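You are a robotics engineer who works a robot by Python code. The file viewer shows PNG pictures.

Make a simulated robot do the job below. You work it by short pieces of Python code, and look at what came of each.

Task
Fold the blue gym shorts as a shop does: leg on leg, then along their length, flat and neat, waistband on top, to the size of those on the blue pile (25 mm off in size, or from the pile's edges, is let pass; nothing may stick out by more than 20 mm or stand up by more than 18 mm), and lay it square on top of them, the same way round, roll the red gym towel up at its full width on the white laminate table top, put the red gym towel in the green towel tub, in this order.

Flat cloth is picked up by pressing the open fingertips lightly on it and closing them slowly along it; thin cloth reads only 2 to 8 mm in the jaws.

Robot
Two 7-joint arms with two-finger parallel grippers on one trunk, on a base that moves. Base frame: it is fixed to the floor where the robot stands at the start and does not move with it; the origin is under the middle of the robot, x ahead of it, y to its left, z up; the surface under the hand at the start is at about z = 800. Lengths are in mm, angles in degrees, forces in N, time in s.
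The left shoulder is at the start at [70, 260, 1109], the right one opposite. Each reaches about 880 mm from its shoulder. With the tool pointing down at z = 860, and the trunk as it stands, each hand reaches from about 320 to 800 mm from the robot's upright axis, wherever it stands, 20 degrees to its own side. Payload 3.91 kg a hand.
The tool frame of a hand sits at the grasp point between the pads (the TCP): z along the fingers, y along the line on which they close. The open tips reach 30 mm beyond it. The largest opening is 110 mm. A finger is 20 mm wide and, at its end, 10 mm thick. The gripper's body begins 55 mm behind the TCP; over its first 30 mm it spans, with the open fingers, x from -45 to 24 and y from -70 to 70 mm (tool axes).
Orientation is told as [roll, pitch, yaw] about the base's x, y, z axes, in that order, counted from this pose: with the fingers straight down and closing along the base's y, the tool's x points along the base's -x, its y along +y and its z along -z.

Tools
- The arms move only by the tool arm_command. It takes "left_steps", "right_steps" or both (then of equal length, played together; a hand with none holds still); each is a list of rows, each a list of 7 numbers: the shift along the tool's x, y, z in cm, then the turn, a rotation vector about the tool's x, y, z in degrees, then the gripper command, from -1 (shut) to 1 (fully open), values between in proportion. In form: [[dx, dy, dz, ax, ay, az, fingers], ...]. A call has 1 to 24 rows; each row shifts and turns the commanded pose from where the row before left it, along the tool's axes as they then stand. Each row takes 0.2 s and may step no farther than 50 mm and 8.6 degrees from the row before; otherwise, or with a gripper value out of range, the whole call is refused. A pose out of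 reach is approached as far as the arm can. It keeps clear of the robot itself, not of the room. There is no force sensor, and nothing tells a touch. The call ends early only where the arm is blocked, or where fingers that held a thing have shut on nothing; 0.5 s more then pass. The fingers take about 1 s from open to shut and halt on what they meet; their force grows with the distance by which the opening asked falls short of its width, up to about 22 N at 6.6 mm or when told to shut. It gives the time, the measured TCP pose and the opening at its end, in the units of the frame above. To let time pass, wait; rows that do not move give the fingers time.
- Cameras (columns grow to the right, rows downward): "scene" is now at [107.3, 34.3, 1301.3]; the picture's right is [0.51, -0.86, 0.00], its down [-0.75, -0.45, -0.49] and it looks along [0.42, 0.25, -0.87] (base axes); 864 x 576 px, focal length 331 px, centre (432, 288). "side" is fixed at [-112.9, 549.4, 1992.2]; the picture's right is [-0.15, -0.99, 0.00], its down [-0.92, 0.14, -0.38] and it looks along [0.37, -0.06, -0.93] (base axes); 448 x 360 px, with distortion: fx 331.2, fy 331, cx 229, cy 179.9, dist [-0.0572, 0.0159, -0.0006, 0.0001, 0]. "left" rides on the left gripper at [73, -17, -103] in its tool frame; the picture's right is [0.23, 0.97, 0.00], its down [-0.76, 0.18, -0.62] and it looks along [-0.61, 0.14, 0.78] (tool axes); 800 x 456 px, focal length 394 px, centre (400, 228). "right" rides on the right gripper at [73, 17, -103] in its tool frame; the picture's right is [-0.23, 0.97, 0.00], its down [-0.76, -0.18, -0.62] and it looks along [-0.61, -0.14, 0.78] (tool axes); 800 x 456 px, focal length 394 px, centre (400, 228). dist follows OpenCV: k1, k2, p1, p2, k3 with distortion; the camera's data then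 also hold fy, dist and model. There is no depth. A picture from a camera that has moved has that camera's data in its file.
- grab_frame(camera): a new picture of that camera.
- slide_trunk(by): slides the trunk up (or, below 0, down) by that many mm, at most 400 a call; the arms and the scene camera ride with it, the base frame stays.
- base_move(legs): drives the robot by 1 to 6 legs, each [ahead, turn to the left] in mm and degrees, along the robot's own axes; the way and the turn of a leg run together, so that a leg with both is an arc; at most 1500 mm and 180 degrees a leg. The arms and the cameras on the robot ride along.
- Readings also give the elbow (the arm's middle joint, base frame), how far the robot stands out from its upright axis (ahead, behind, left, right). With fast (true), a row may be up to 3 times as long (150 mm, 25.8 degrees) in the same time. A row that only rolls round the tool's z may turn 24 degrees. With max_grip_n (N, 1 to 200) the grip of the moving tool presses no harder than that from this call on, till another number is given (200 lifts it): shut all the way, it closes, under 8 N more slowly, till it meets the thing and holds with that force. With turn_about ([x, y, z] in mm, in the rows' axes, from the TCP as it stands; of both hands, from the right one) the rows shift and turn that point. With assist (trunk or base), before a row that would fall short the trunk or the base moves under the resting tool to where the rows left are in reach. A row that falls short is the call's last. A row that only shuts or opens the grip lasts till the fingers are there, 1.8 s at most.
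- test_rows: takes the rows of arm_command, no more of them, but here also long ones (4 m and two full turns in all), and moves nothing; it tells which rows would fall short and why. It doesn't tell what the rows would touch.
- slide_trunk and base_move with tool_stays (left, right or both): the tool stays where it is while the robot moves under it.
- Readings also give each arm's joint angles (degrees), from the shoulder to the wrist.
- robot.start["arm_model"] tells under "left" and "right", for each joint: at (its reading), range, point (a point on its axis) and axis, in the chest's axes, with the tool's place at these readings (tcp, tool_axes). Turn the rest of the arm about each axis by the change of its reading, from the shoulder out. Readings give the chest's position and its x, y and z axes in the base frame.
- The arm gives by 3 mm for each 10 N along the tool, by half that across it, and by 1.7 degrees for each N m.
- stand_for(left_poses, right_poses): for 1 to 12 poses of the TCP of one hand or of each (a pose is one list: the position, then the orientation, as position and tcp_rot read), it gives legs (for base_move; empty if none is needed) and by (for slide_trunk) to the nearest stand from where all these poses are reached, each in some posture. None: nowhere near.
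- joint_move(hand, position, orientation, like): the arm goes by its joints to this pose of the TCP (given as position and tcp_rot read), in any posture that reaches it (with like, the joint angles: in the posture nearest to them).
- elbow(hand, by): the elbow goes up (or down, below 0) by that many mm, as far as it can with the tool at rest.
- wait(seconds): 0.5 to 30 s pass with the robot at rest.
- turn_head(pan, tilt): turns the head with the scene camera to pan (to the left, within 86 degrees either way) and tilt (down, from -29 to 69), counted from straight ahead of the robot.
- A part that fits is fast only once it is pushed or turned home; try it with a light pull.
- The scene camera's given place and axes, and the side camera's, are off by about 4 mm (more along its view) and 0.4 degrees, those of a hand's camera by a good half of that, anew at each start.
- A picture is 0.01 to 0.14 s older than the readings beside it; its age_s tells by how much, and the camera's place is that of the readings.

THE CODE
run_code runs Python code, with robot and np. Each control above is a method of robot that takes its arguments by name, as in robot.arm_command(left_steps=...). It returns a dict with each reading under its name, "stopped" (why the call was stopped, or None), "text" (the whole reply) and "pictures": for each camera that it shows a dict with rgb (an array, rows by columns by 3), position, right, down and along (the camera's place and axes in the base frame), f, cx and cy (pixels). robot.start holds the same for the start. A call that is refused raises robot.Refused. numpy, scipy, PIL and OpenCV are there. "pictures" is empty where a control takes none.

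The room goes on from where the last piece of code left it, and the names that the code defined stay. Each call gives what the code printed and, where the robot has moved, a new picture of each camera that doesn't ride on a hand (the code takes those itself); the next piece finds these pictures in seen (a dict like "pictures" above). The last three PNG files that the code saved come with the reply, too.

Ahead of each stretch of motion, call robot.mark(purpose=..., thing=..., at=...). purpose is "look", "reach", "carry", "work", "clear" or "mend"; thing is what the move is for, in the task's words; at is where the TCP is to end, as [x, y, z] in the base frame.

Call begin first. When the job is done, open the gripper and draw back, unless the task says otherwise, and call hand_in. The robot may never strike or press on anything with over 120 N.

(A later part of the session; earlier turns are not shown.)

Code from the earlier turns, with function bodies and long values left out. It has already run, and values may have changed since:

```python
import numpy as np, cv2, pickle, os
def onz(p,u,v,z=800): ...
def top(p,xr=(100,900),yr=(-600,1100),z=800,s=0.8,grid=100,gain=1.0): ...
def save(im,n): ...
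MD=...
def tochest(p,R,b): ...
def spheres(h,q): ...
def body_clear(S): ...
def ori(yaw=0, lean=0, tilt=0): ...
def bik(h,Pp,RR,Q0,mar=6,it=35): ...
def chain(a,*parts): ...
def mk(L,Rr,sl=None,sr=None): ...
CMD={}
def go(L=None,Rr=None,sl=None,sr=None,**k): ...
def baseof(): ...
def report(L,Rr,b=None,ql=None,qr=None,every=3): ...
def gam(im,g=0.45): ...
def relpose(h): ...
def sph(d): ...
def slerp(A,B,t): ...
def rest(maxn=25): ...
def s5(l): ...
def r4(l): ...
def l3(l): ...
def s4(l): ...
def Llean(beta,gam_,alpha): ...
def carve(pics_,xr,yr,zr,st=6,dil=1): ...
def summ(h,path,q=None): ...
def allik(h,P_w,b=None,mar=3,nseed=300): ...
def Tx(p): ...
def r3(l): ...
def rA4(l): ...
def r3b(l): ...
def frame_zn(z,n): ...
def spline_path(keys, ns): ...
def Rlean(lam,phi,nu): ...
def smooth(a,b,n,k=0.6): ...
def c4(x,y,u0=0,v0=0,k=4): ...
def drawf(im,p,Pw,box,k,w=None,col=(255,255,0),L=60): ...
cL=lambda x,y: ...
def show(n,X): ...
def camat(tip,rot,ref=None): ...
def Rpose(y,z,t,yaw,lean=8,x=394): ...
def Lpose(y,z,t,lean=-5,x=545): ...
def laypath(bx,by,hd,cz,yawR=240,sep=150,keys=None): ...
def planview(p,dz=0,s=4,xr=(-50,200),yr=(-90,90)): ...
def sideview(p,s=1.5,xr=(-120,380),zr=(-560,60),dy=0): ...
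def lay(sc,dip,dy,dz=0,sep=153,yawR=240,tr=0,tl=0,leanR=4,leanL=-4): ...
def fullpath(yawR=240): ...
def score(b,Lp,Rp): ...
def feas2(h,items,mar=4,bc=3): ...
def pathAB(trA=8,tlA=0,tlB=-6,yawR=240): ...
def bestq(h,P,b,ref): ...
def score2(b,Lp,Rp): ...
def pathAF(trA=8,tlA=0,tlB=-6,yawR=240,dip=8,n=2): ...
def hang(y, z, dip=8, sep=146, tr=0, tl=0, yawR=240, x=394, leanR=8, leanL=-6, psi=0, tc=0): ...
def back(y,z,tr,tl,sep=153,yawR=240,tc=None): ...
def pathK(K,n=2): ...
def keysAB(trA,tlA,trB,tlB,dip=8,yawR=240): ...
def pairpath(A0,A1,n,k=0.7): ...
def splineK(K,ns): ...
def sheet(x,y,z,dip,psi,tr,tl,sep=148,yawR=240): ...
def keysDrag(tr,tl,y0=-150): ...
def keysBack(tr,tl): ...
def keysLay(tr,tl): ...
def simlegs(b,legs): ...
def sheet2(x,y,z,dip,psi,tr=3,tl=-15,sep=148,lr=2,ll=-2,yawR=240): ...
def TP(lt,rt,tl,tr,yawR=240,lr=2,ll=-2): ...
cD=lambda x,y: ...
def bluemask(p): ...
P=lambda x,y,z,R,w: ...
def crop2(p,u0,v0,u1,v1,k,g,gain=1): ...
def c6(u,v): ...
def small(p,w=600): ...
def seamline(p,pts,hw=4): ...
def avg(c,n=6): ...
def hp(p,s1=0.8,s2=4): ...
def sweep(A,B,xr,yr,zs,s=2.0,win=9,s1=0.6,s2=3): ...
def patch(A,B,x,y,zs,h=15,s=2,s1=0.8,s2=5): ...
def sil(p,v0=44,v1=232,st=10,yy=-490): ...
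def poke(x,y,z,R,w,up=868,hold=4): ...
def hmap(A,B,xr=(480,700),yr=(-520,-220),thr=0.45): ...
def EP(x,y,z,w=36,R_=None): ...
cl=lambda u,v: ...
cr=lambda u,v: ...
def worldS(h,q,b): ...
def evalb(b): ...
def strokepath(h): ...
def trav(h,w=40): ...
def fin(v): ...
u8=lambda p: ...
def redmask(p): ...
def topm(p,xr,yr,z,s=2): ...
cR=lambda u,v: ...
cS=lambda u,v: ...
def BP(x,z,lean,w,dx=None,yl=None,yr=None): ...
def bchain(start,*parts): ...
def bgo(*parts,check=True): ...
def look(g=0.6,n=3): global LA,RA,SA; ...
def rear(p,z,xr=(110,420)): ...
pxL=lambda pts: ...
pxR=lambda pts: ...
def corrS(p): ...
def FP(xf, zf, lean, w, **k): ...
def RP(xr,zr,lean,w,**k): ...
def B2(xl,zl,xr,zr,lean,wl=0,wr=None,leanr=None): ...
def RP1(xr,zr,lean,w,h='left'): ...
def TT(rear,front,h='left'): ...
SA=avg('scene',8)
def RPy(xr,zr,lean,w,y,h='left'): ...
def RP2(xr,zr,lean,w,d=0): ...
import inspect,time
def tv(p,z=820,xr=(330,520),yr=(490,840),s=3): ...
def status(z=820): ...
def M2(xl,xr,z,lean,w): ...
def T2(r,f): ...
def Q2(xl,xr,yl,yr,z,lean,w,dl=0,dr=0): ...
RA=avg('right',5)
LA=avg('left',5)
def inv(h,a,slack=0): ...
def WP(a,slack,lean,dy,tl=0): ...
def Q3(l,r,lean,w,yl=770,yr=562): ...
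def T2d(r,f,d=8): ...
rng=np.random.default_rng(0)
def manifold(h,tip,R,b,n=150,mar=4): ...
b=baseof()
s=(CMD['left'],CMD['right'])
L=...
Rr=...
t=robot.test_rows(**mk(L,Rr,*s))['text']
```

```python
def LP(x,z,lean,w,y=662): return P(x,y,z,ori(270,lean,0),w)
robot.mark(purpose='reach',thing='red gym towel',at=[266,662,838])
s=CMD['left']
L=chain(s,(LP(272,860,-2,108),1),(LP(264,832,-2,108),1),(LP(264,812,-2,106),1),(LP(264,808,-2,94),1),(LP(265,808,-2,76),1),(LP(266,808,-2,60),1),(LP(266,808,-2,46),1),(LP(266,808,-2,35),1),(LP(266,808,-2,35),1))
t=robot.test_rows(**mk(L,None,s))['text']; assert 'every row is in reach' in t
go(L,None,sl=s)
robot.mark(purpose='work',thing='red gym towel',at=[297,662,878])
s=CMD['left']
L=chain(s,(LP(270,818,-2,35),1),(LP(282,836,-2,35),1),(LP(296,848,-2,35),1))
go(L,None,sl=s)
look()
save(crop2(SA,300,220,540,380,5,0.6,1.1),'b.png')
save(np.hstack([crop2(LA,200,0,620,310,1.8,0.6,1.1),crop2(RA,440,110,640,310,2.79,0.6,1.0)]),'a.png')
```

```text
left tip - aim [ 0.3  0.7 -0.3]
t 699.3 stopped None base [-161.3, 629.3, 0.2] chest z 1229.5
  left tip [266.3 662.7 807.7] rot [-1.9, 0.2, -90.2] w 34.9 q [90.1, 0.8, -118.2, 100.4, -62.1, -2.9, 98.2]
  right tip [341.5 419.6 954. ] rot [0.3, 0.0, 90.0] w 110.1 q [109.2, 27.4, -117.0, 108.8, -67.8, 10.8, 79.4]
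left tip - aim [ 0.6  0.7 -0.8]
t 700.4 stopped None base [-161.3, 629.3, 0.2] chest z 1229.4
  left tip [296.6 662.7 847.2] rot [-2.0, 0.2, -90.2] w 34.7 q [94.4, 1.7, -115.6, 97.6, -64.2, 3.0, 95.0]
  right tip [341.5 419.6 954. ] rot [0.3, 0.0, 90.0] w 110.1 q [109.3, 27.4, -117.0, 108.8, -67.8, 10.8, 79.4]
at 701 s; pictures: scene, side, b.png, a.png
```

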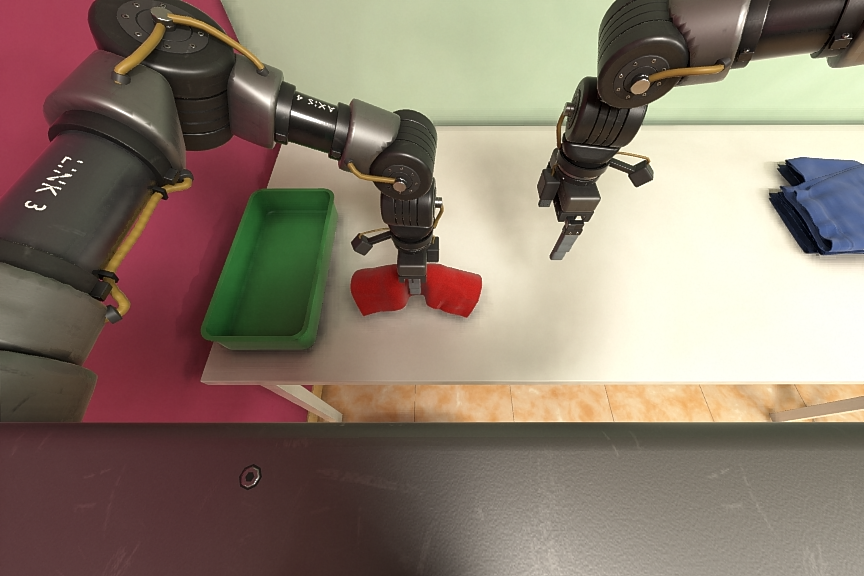

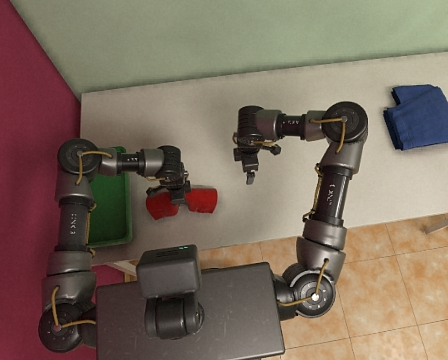

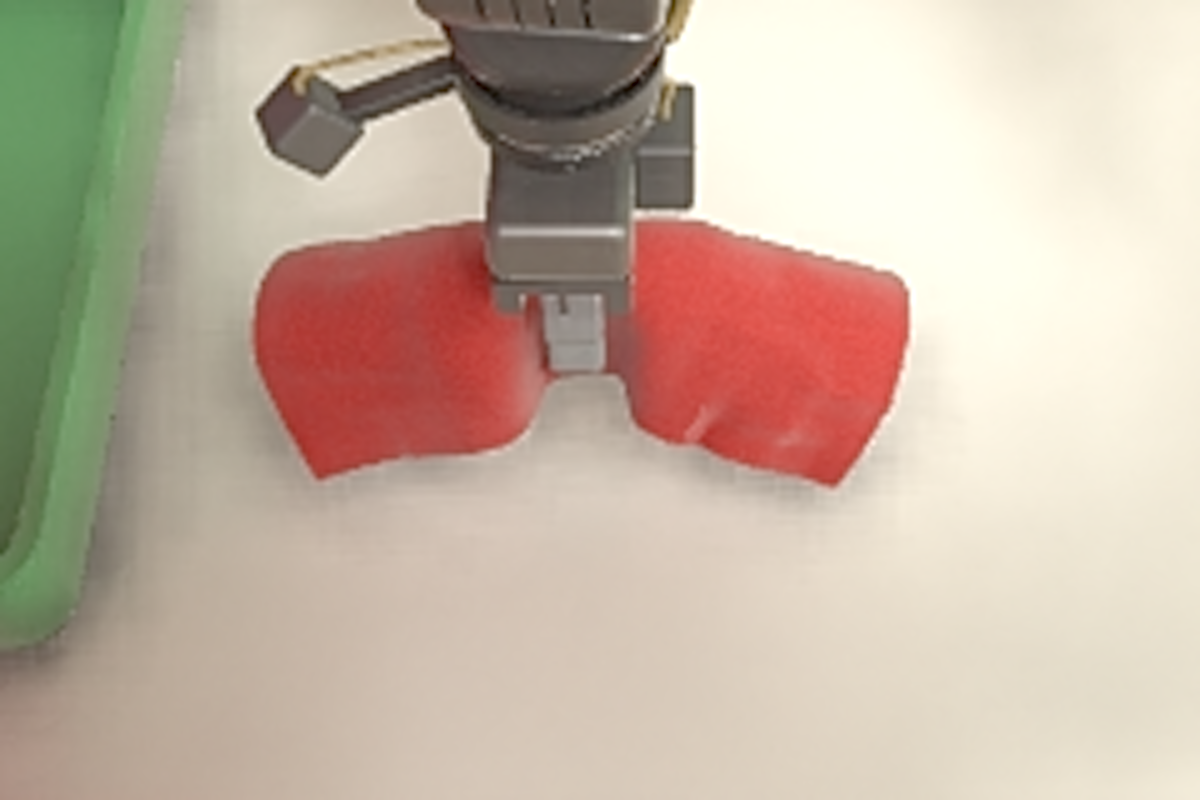

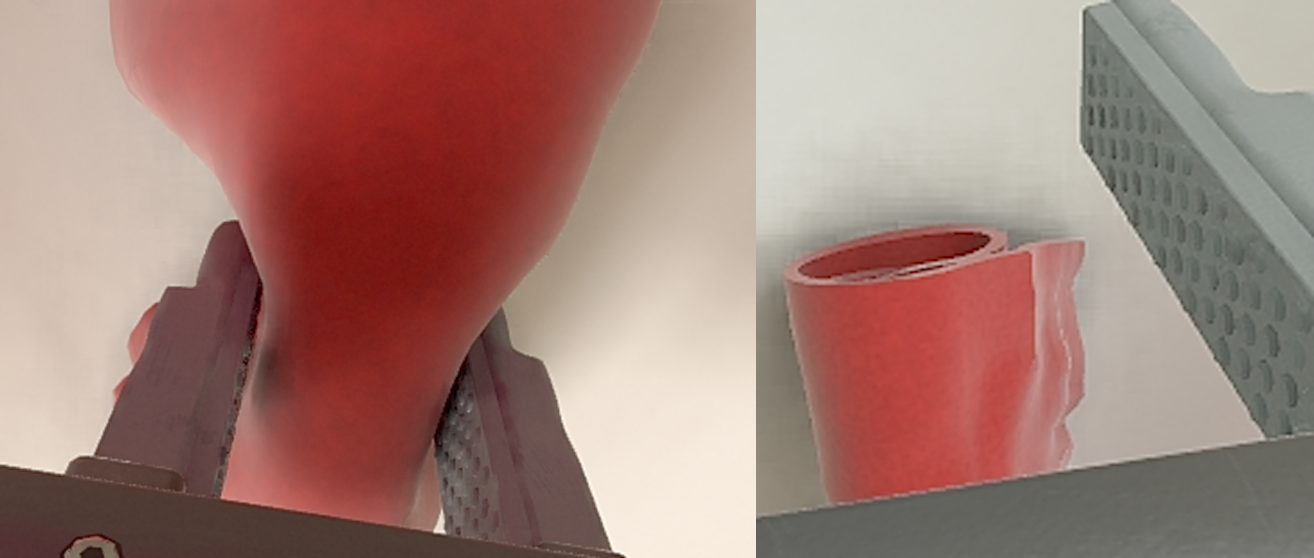

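```python
robot.mark(purpose='work',thing='red gym towel',at=[322,662,922])
s=CMD['left']
L=chain(s,(LP(308,868,-3,35),1),(LP(320,892,-4,35),1),(LP(320,892,-4,35),1))
go(L,None,sl=s)
look();look()
save(crop2(SA,300,200,540,360,5,0.6,1.1),'b.png')
save(np.hstack([crop2(LA,200,0,620,310,1.8,0.6,1.1),crop2(RA,380,110,640,310,2.79,0.6,1.0)]),'a.png')
sd=avg('side',5); save(crop2(sd,120,150,260,240,8,0.7,1.1),'c.png')
```

```text
left tip - aim [-0.   0.4 -0.5]
t 701.6 stopped None base [-161.3, 629.3, 0.2] chest z 1228.5
  left tip [320.  662.4 891.5] rot [-4.1, 0.2, -90.3] w 34.6 q [99.6, 1.9, -114.4, 93.6, -65.4, 12.2, 91.1]
  right tip [341.4 419.5 954.1] rot [0.3, 0.0, 90.0] w 110.1 q [109.4, 27.4, -117.0, 108.8, -67.9, 10.9, 79.4]
at 703 s; pictures: scene, side, b.png, a.png, c.png
```

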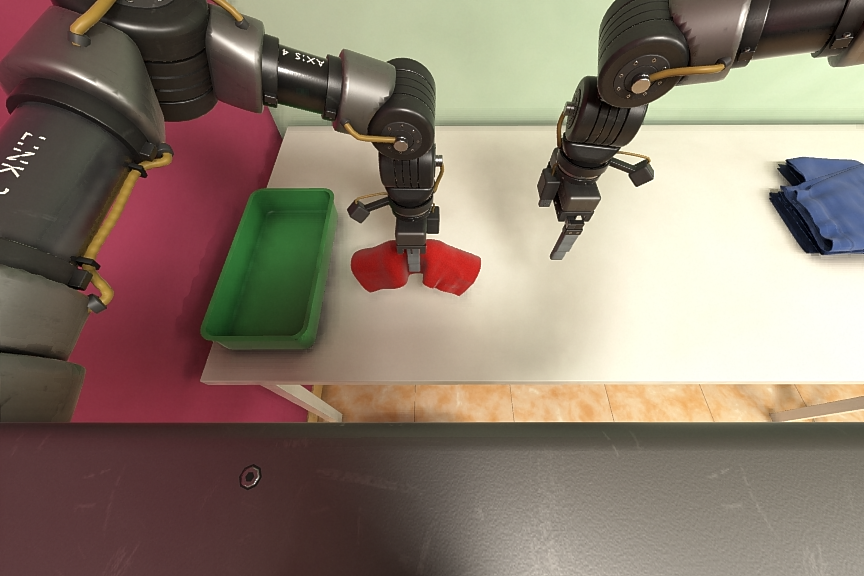

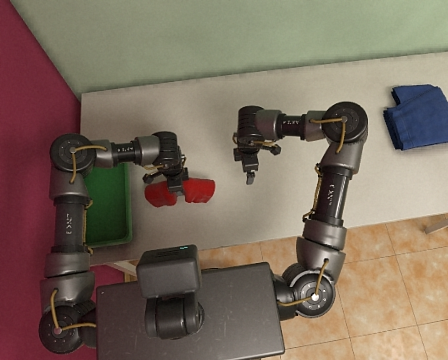

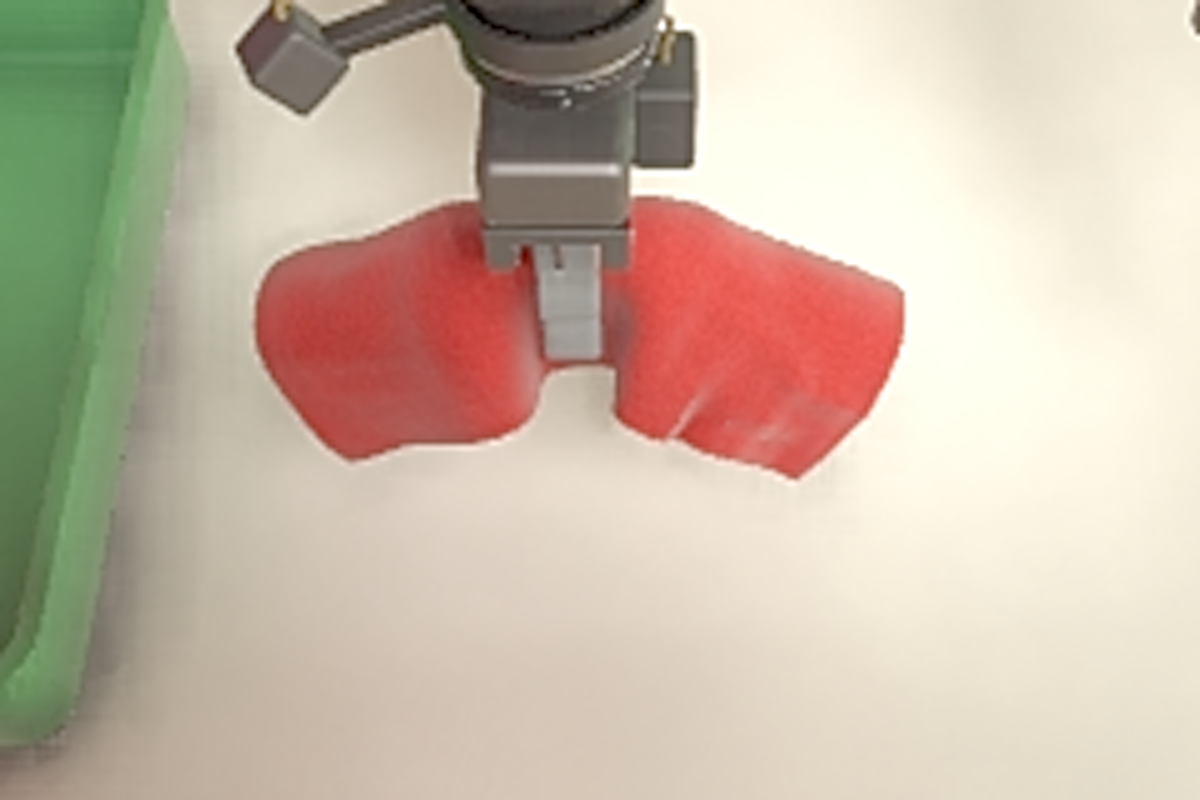

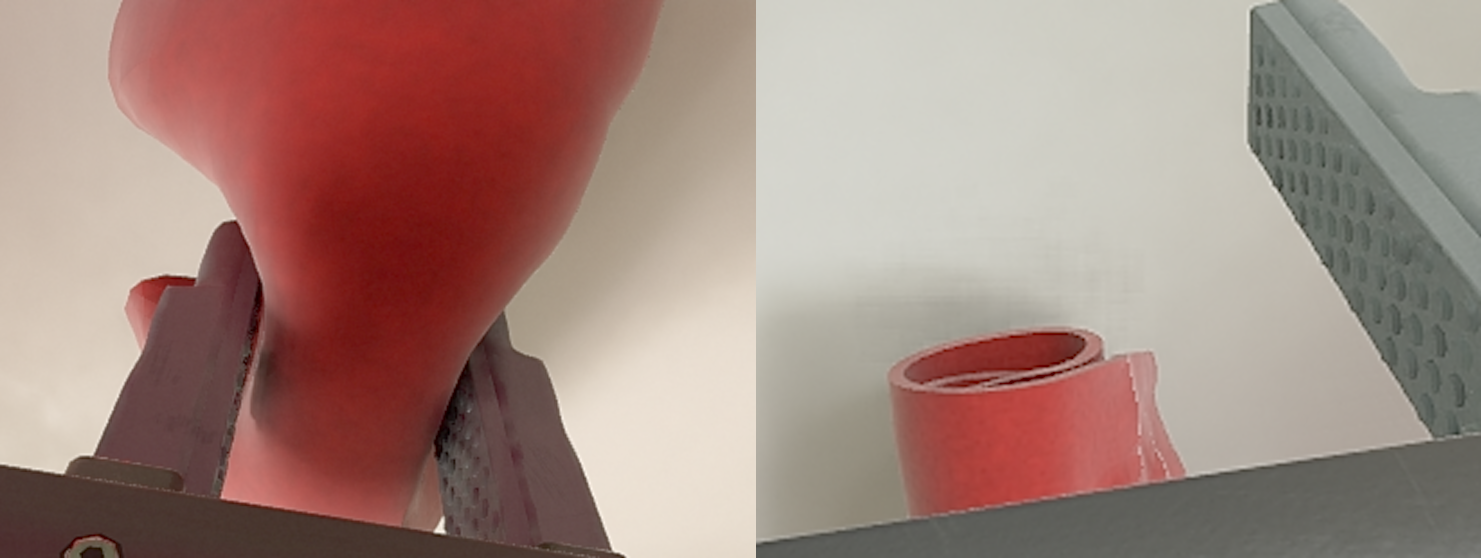

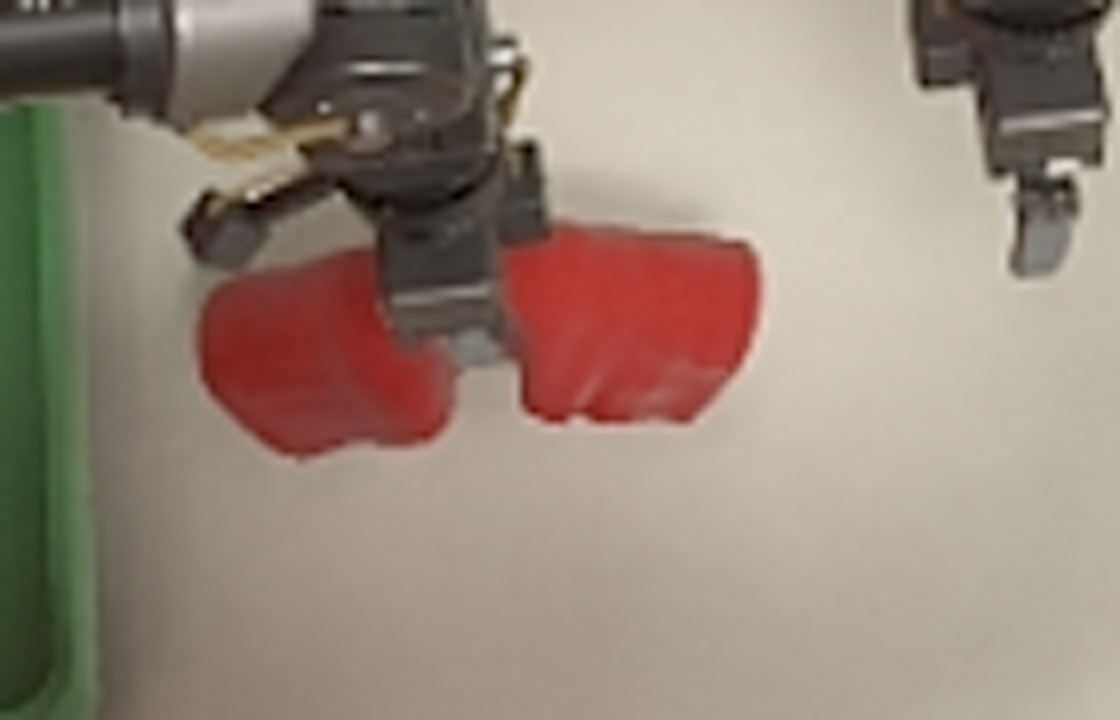

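```python
robot.mark(purpose='work',thing='red gym towel',at=[214,662,841])
s=CMD['left']
L=chain(s,(LP(308,876,-1,35),1),(LP(290,862,3,35),1),(LP(271,849,7,35),1),(LP(253,836,11,35),1),(LP(237,824,14,35),1),(LP(226,816,16,35),1),(LP(222,812,16,35),1))
report(L,None,every=2)
t=robot.test_rows(**mk(L,None,s))['text']; assert 'every row is in reach' in t
go(L,None,sl=s)
look()
save(crop2(SA,300,240,540,400,5,0.6,1.1),'b.png')
save(np.hstack([crop2(LA,200,0,620,310,1.8,0.6,1.1),crop2(RA,440,110,700,310,2.79,0.6,1.0)]),'a.png')
sd=avg('side',5); save(crop2(sd,120,170,260,260,8,0.7,1.1),'c.png')
```

```text
0 [100, 1, -118, 98, -61, 7, 96] 0 [109, 27, -117, 109, -68, 11, 79]  pair 145 body 53 98
2 [98, -1, -120, 110, -62, -9, 109] 0 [109, 27, -117, 109, -68, 11, 79]  pair 152 body 50 98
4 [94, -7, -123, 117, -65, -23, 121] 0 [109, 27, -117, 109, -68, 11, 79]  pair 175 body 41 98
6 [92, -9, -124, 119, -68, -27, 127] 0 [109, 27, -117, 109, -68, 11, 79]  pair 188 body 37 98
left tip - aim [ 0.9 -0.3 -0.2]
t 704.9 stopped None base [-161.3, 629.3, 0.2] chest z 1228.9
  left tip [222.9 661.7 811.8] rot [16.1, 0.0, -90.0] w 34.7 q [90.7, -8.3, -122.8, 118.9, -70.1, -27.8, 126.8]
  right tip [341.4 419.4 954. ] rot [0.3, 0.0, 90.0] w 110.1 q [109.3, 27.4, -117.0, 108.8, -67.8, 10.8, 79.4]
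at 705 s; pictures: scene, side, b.png, a.png, c.png
```

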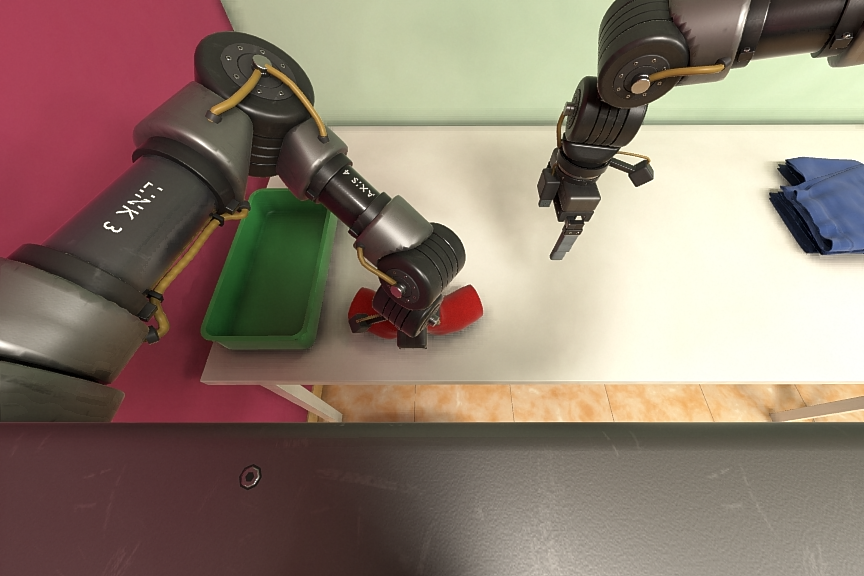

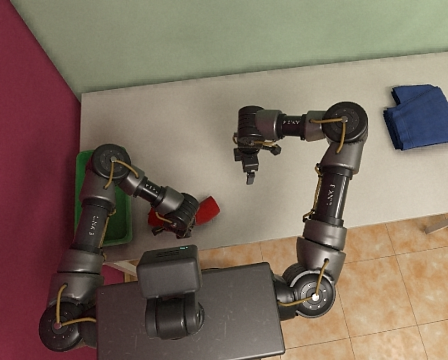

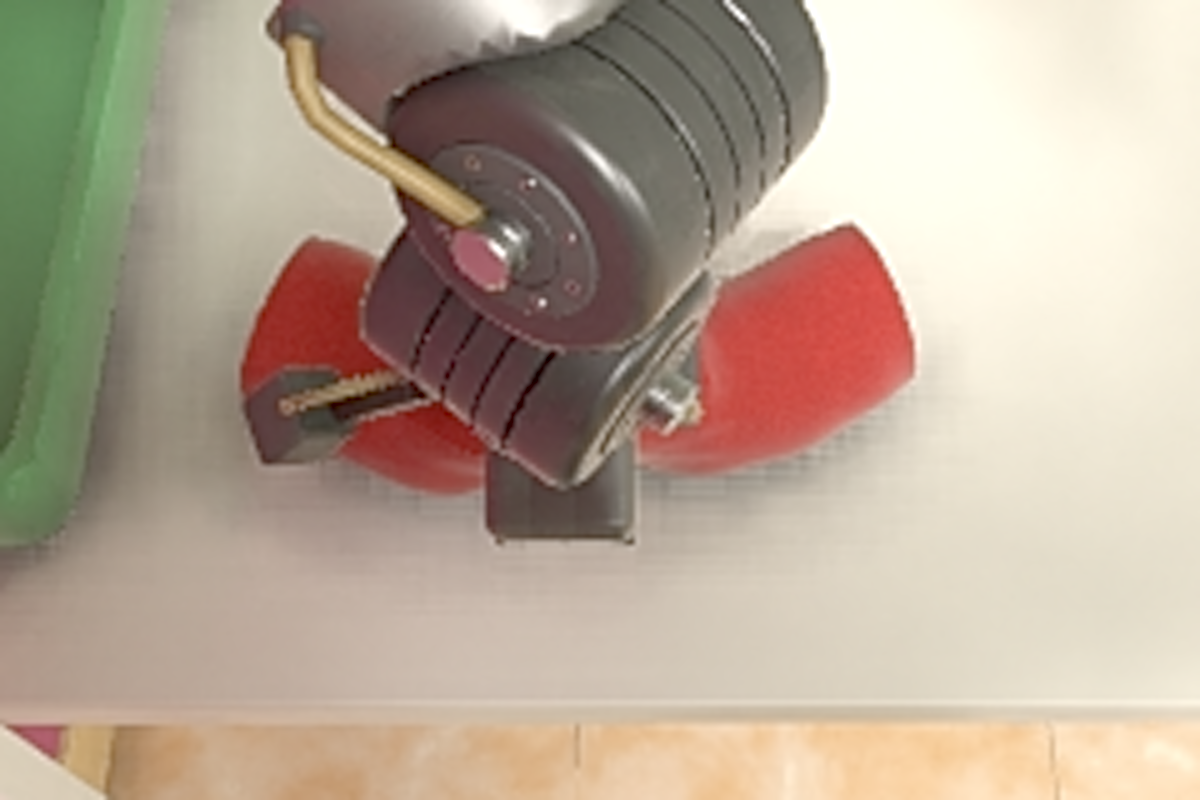

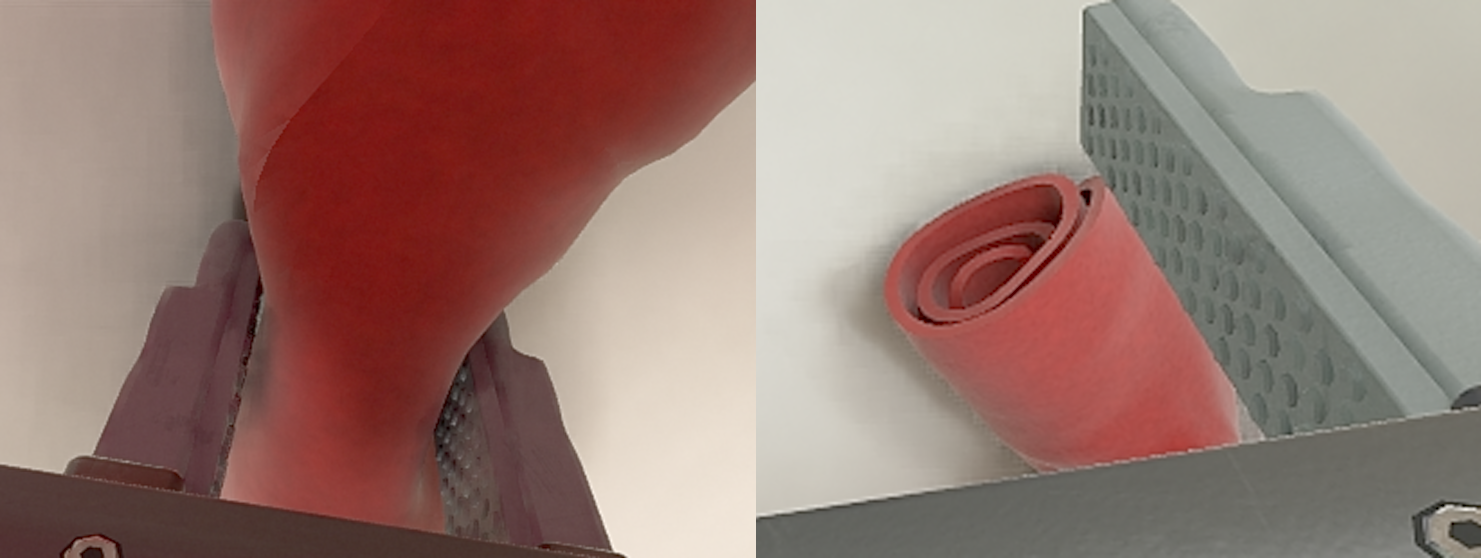

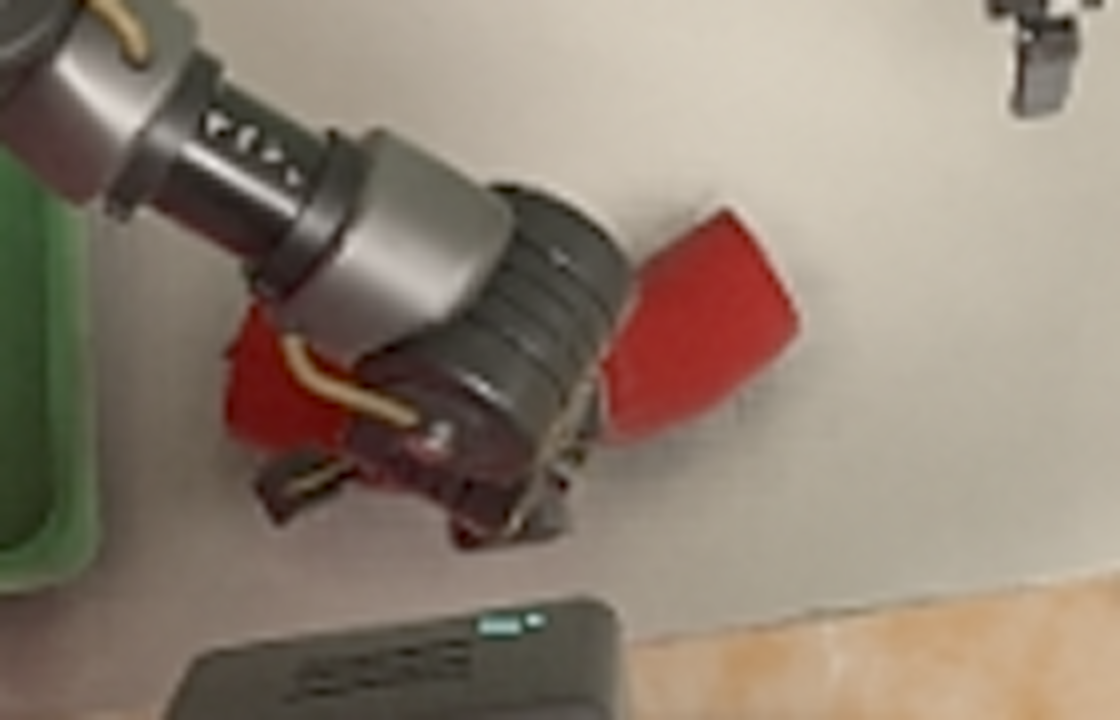

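```python
S=corrS(SA)
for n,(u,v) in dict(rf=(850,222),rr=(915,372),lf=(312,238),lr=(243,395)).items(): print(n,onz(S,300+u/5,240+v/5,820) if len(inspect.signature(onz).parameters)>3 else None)
robot.mark(purpose='work',thing='red gym towel',at=[256,662,841])
s=CMD['left']
L=chain(s,(LP(242,812,16,35),1),(LP(262,812,15,35),1))
go(L,None,sl=s)
look()
save(crop2(SA,300,240,540,400,5,0.6,1.1),'b.png')
save(np.hstack([crop2(LA,200,0,620,310,1.8,0.6,1.1),crop2(RA,440,110,700,310,2.79,0.6,1.0)]),'a.png')
save(gam(top(corrS(SA),(160,380),(480,850),820,3,20),0.6),'c.png')
```

```text
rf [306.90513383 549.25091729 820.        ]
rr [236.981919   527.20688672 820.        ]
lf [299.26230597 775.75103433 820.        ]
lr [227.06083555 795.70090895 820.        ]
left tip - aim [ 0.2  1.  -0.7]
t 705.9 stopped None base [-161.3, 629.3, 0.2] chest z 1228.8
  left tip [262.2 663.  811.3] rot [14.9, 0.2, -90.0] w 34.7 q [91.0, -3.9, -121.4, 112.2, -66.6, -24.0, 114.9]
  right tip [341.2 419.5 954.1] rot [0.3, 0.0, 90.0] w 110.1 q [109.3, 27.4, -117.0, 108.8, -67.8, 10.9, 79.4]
at 706 s; pictures: scene, side, b.png, a.png, c.png
```

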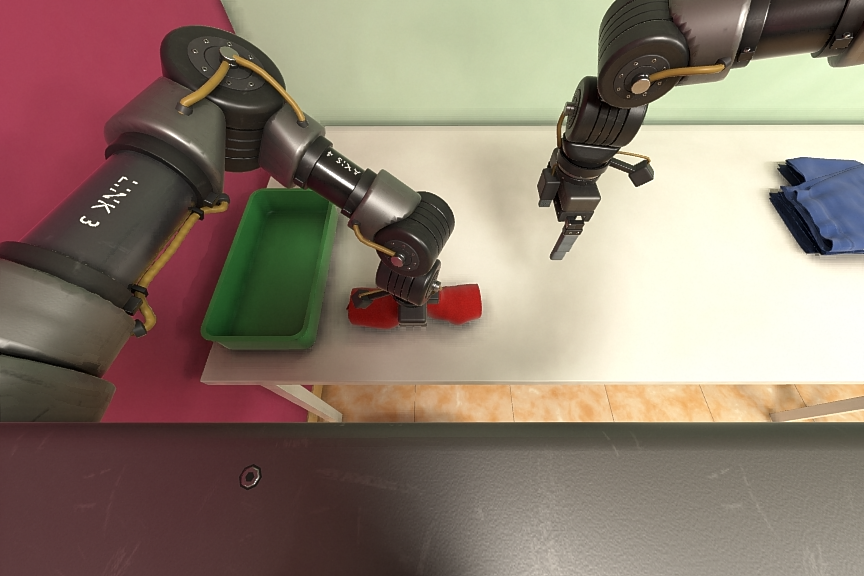

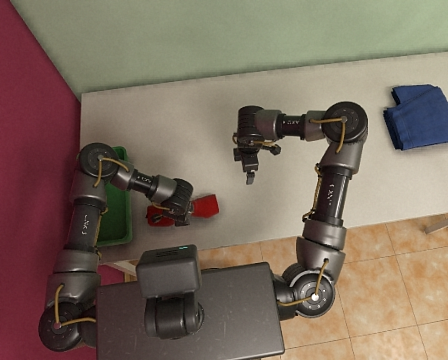

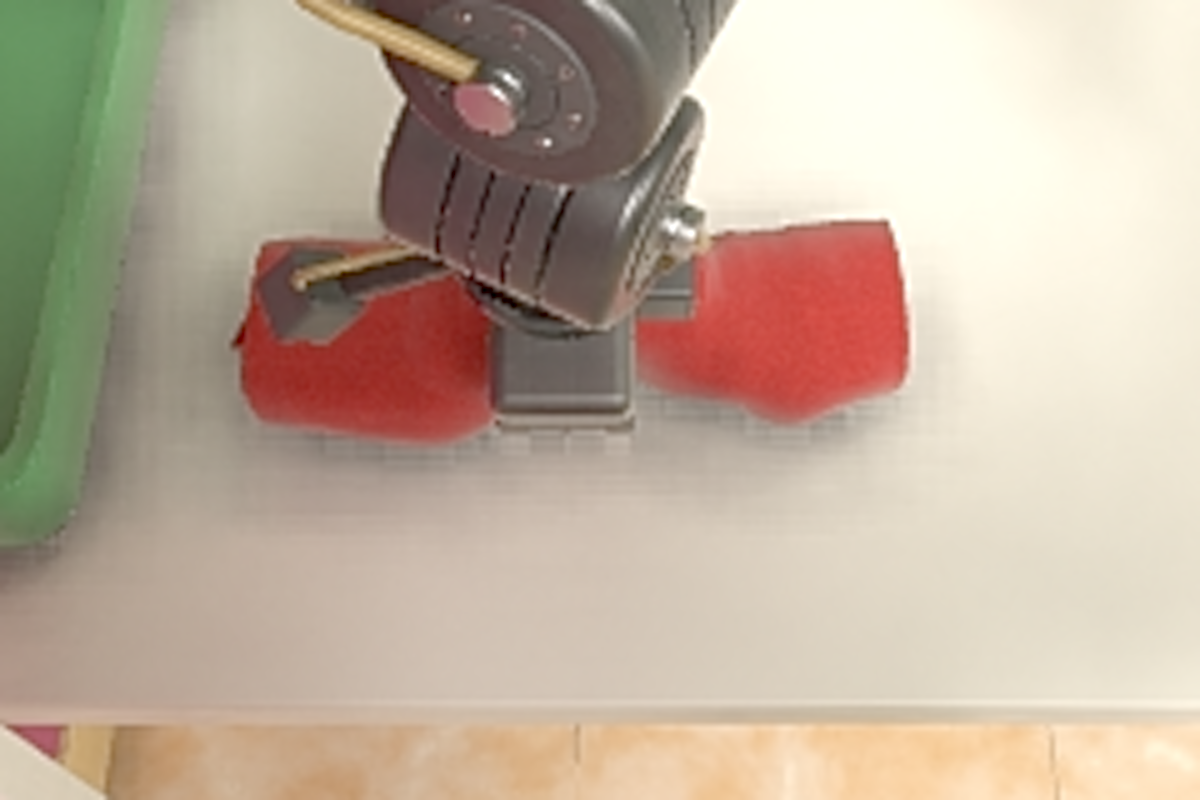

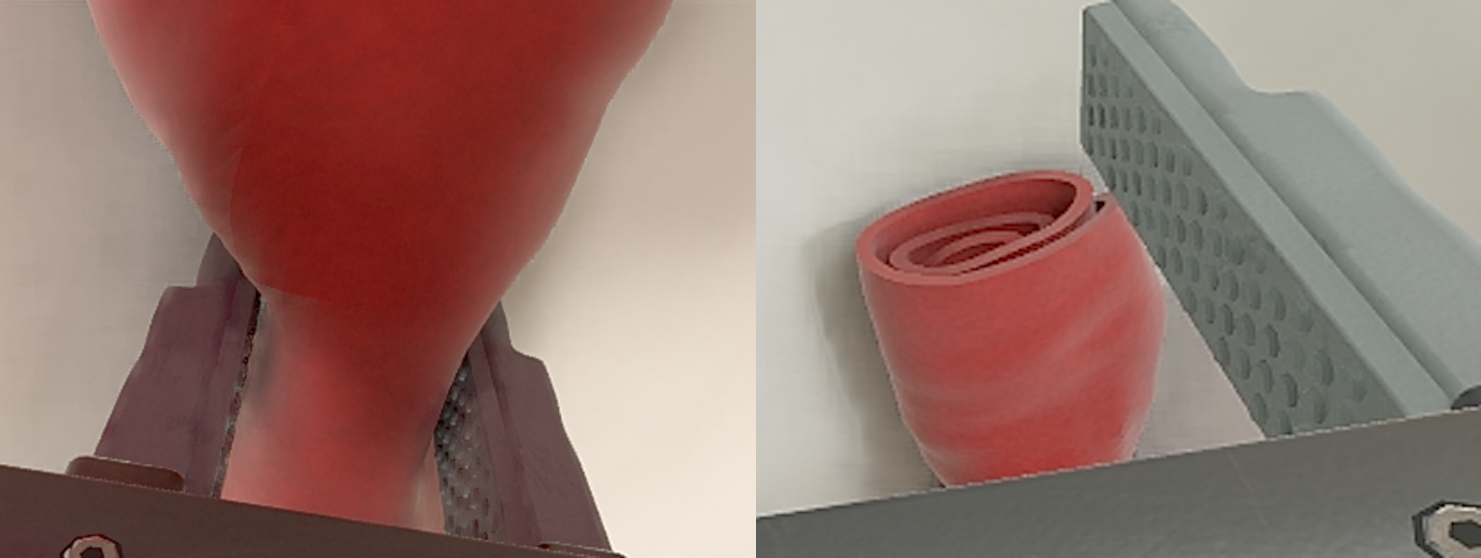

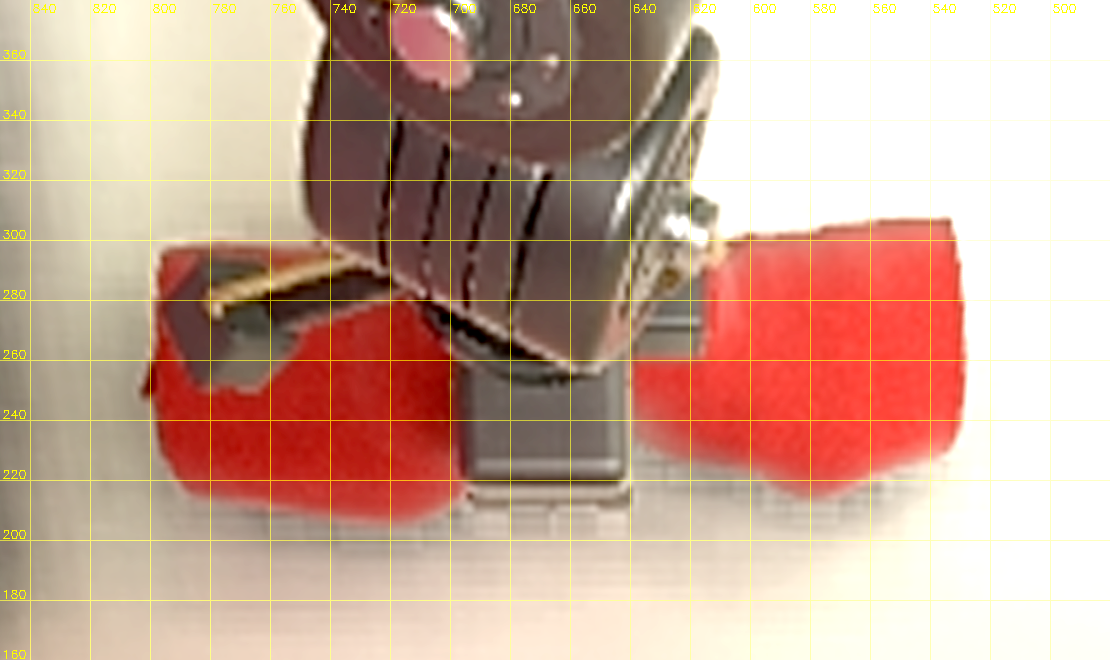

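```python
robot.mark(purpose='clear',thing='red gym towel',at=[260,662,895])
s=CMD['left']
L=chain(s,(LP(260,814,11,54),1),(LP(259,816,7,74),1),(LP(258,820,3,94),1),(LP(258,836,0,106),1),(LP(260,865,-2,108),1))
go(L,None,sl=s)
look()
save(np.hstack([crop2(LA,200,0,620,310,1.8,0.6,1.1),crop2(RA,440,110,700,310,2.79,0.6,1.0)]),'a.png')
save(crop2(SA,300,240,540,400,5,0.6,1.1),'b.png')
save(np.vstack([gam(top(corrS(SA),(170,350),(480,850),820,3,20),0.6),gam(top(LA,(170,350),(480,850),820,3,20),0.6)]),'c.png')
```

```text
left tip - aim [ 0.3  0.5 -0.5]
t 707.5 stopped None base [-161.3, 629.3, 0.2] chest z 1229.8
  left tip [260.3 662.5 864.5] rot [-2.1, -0.2, -90.0] w 105.9 q [96.5, 2.2, -114.3, 106.8, -64.5, 1.4, 103.1]
  right tip [341.3 419.3 953.8] rot [0.3, 0.0, 90.0] w 110.1 q [109.2, 27.4, -117.0, 108.8, -67.8, 10.7, 79.3]
at 707 s; pictures: scene, side, a.png, b.png, c.png
```

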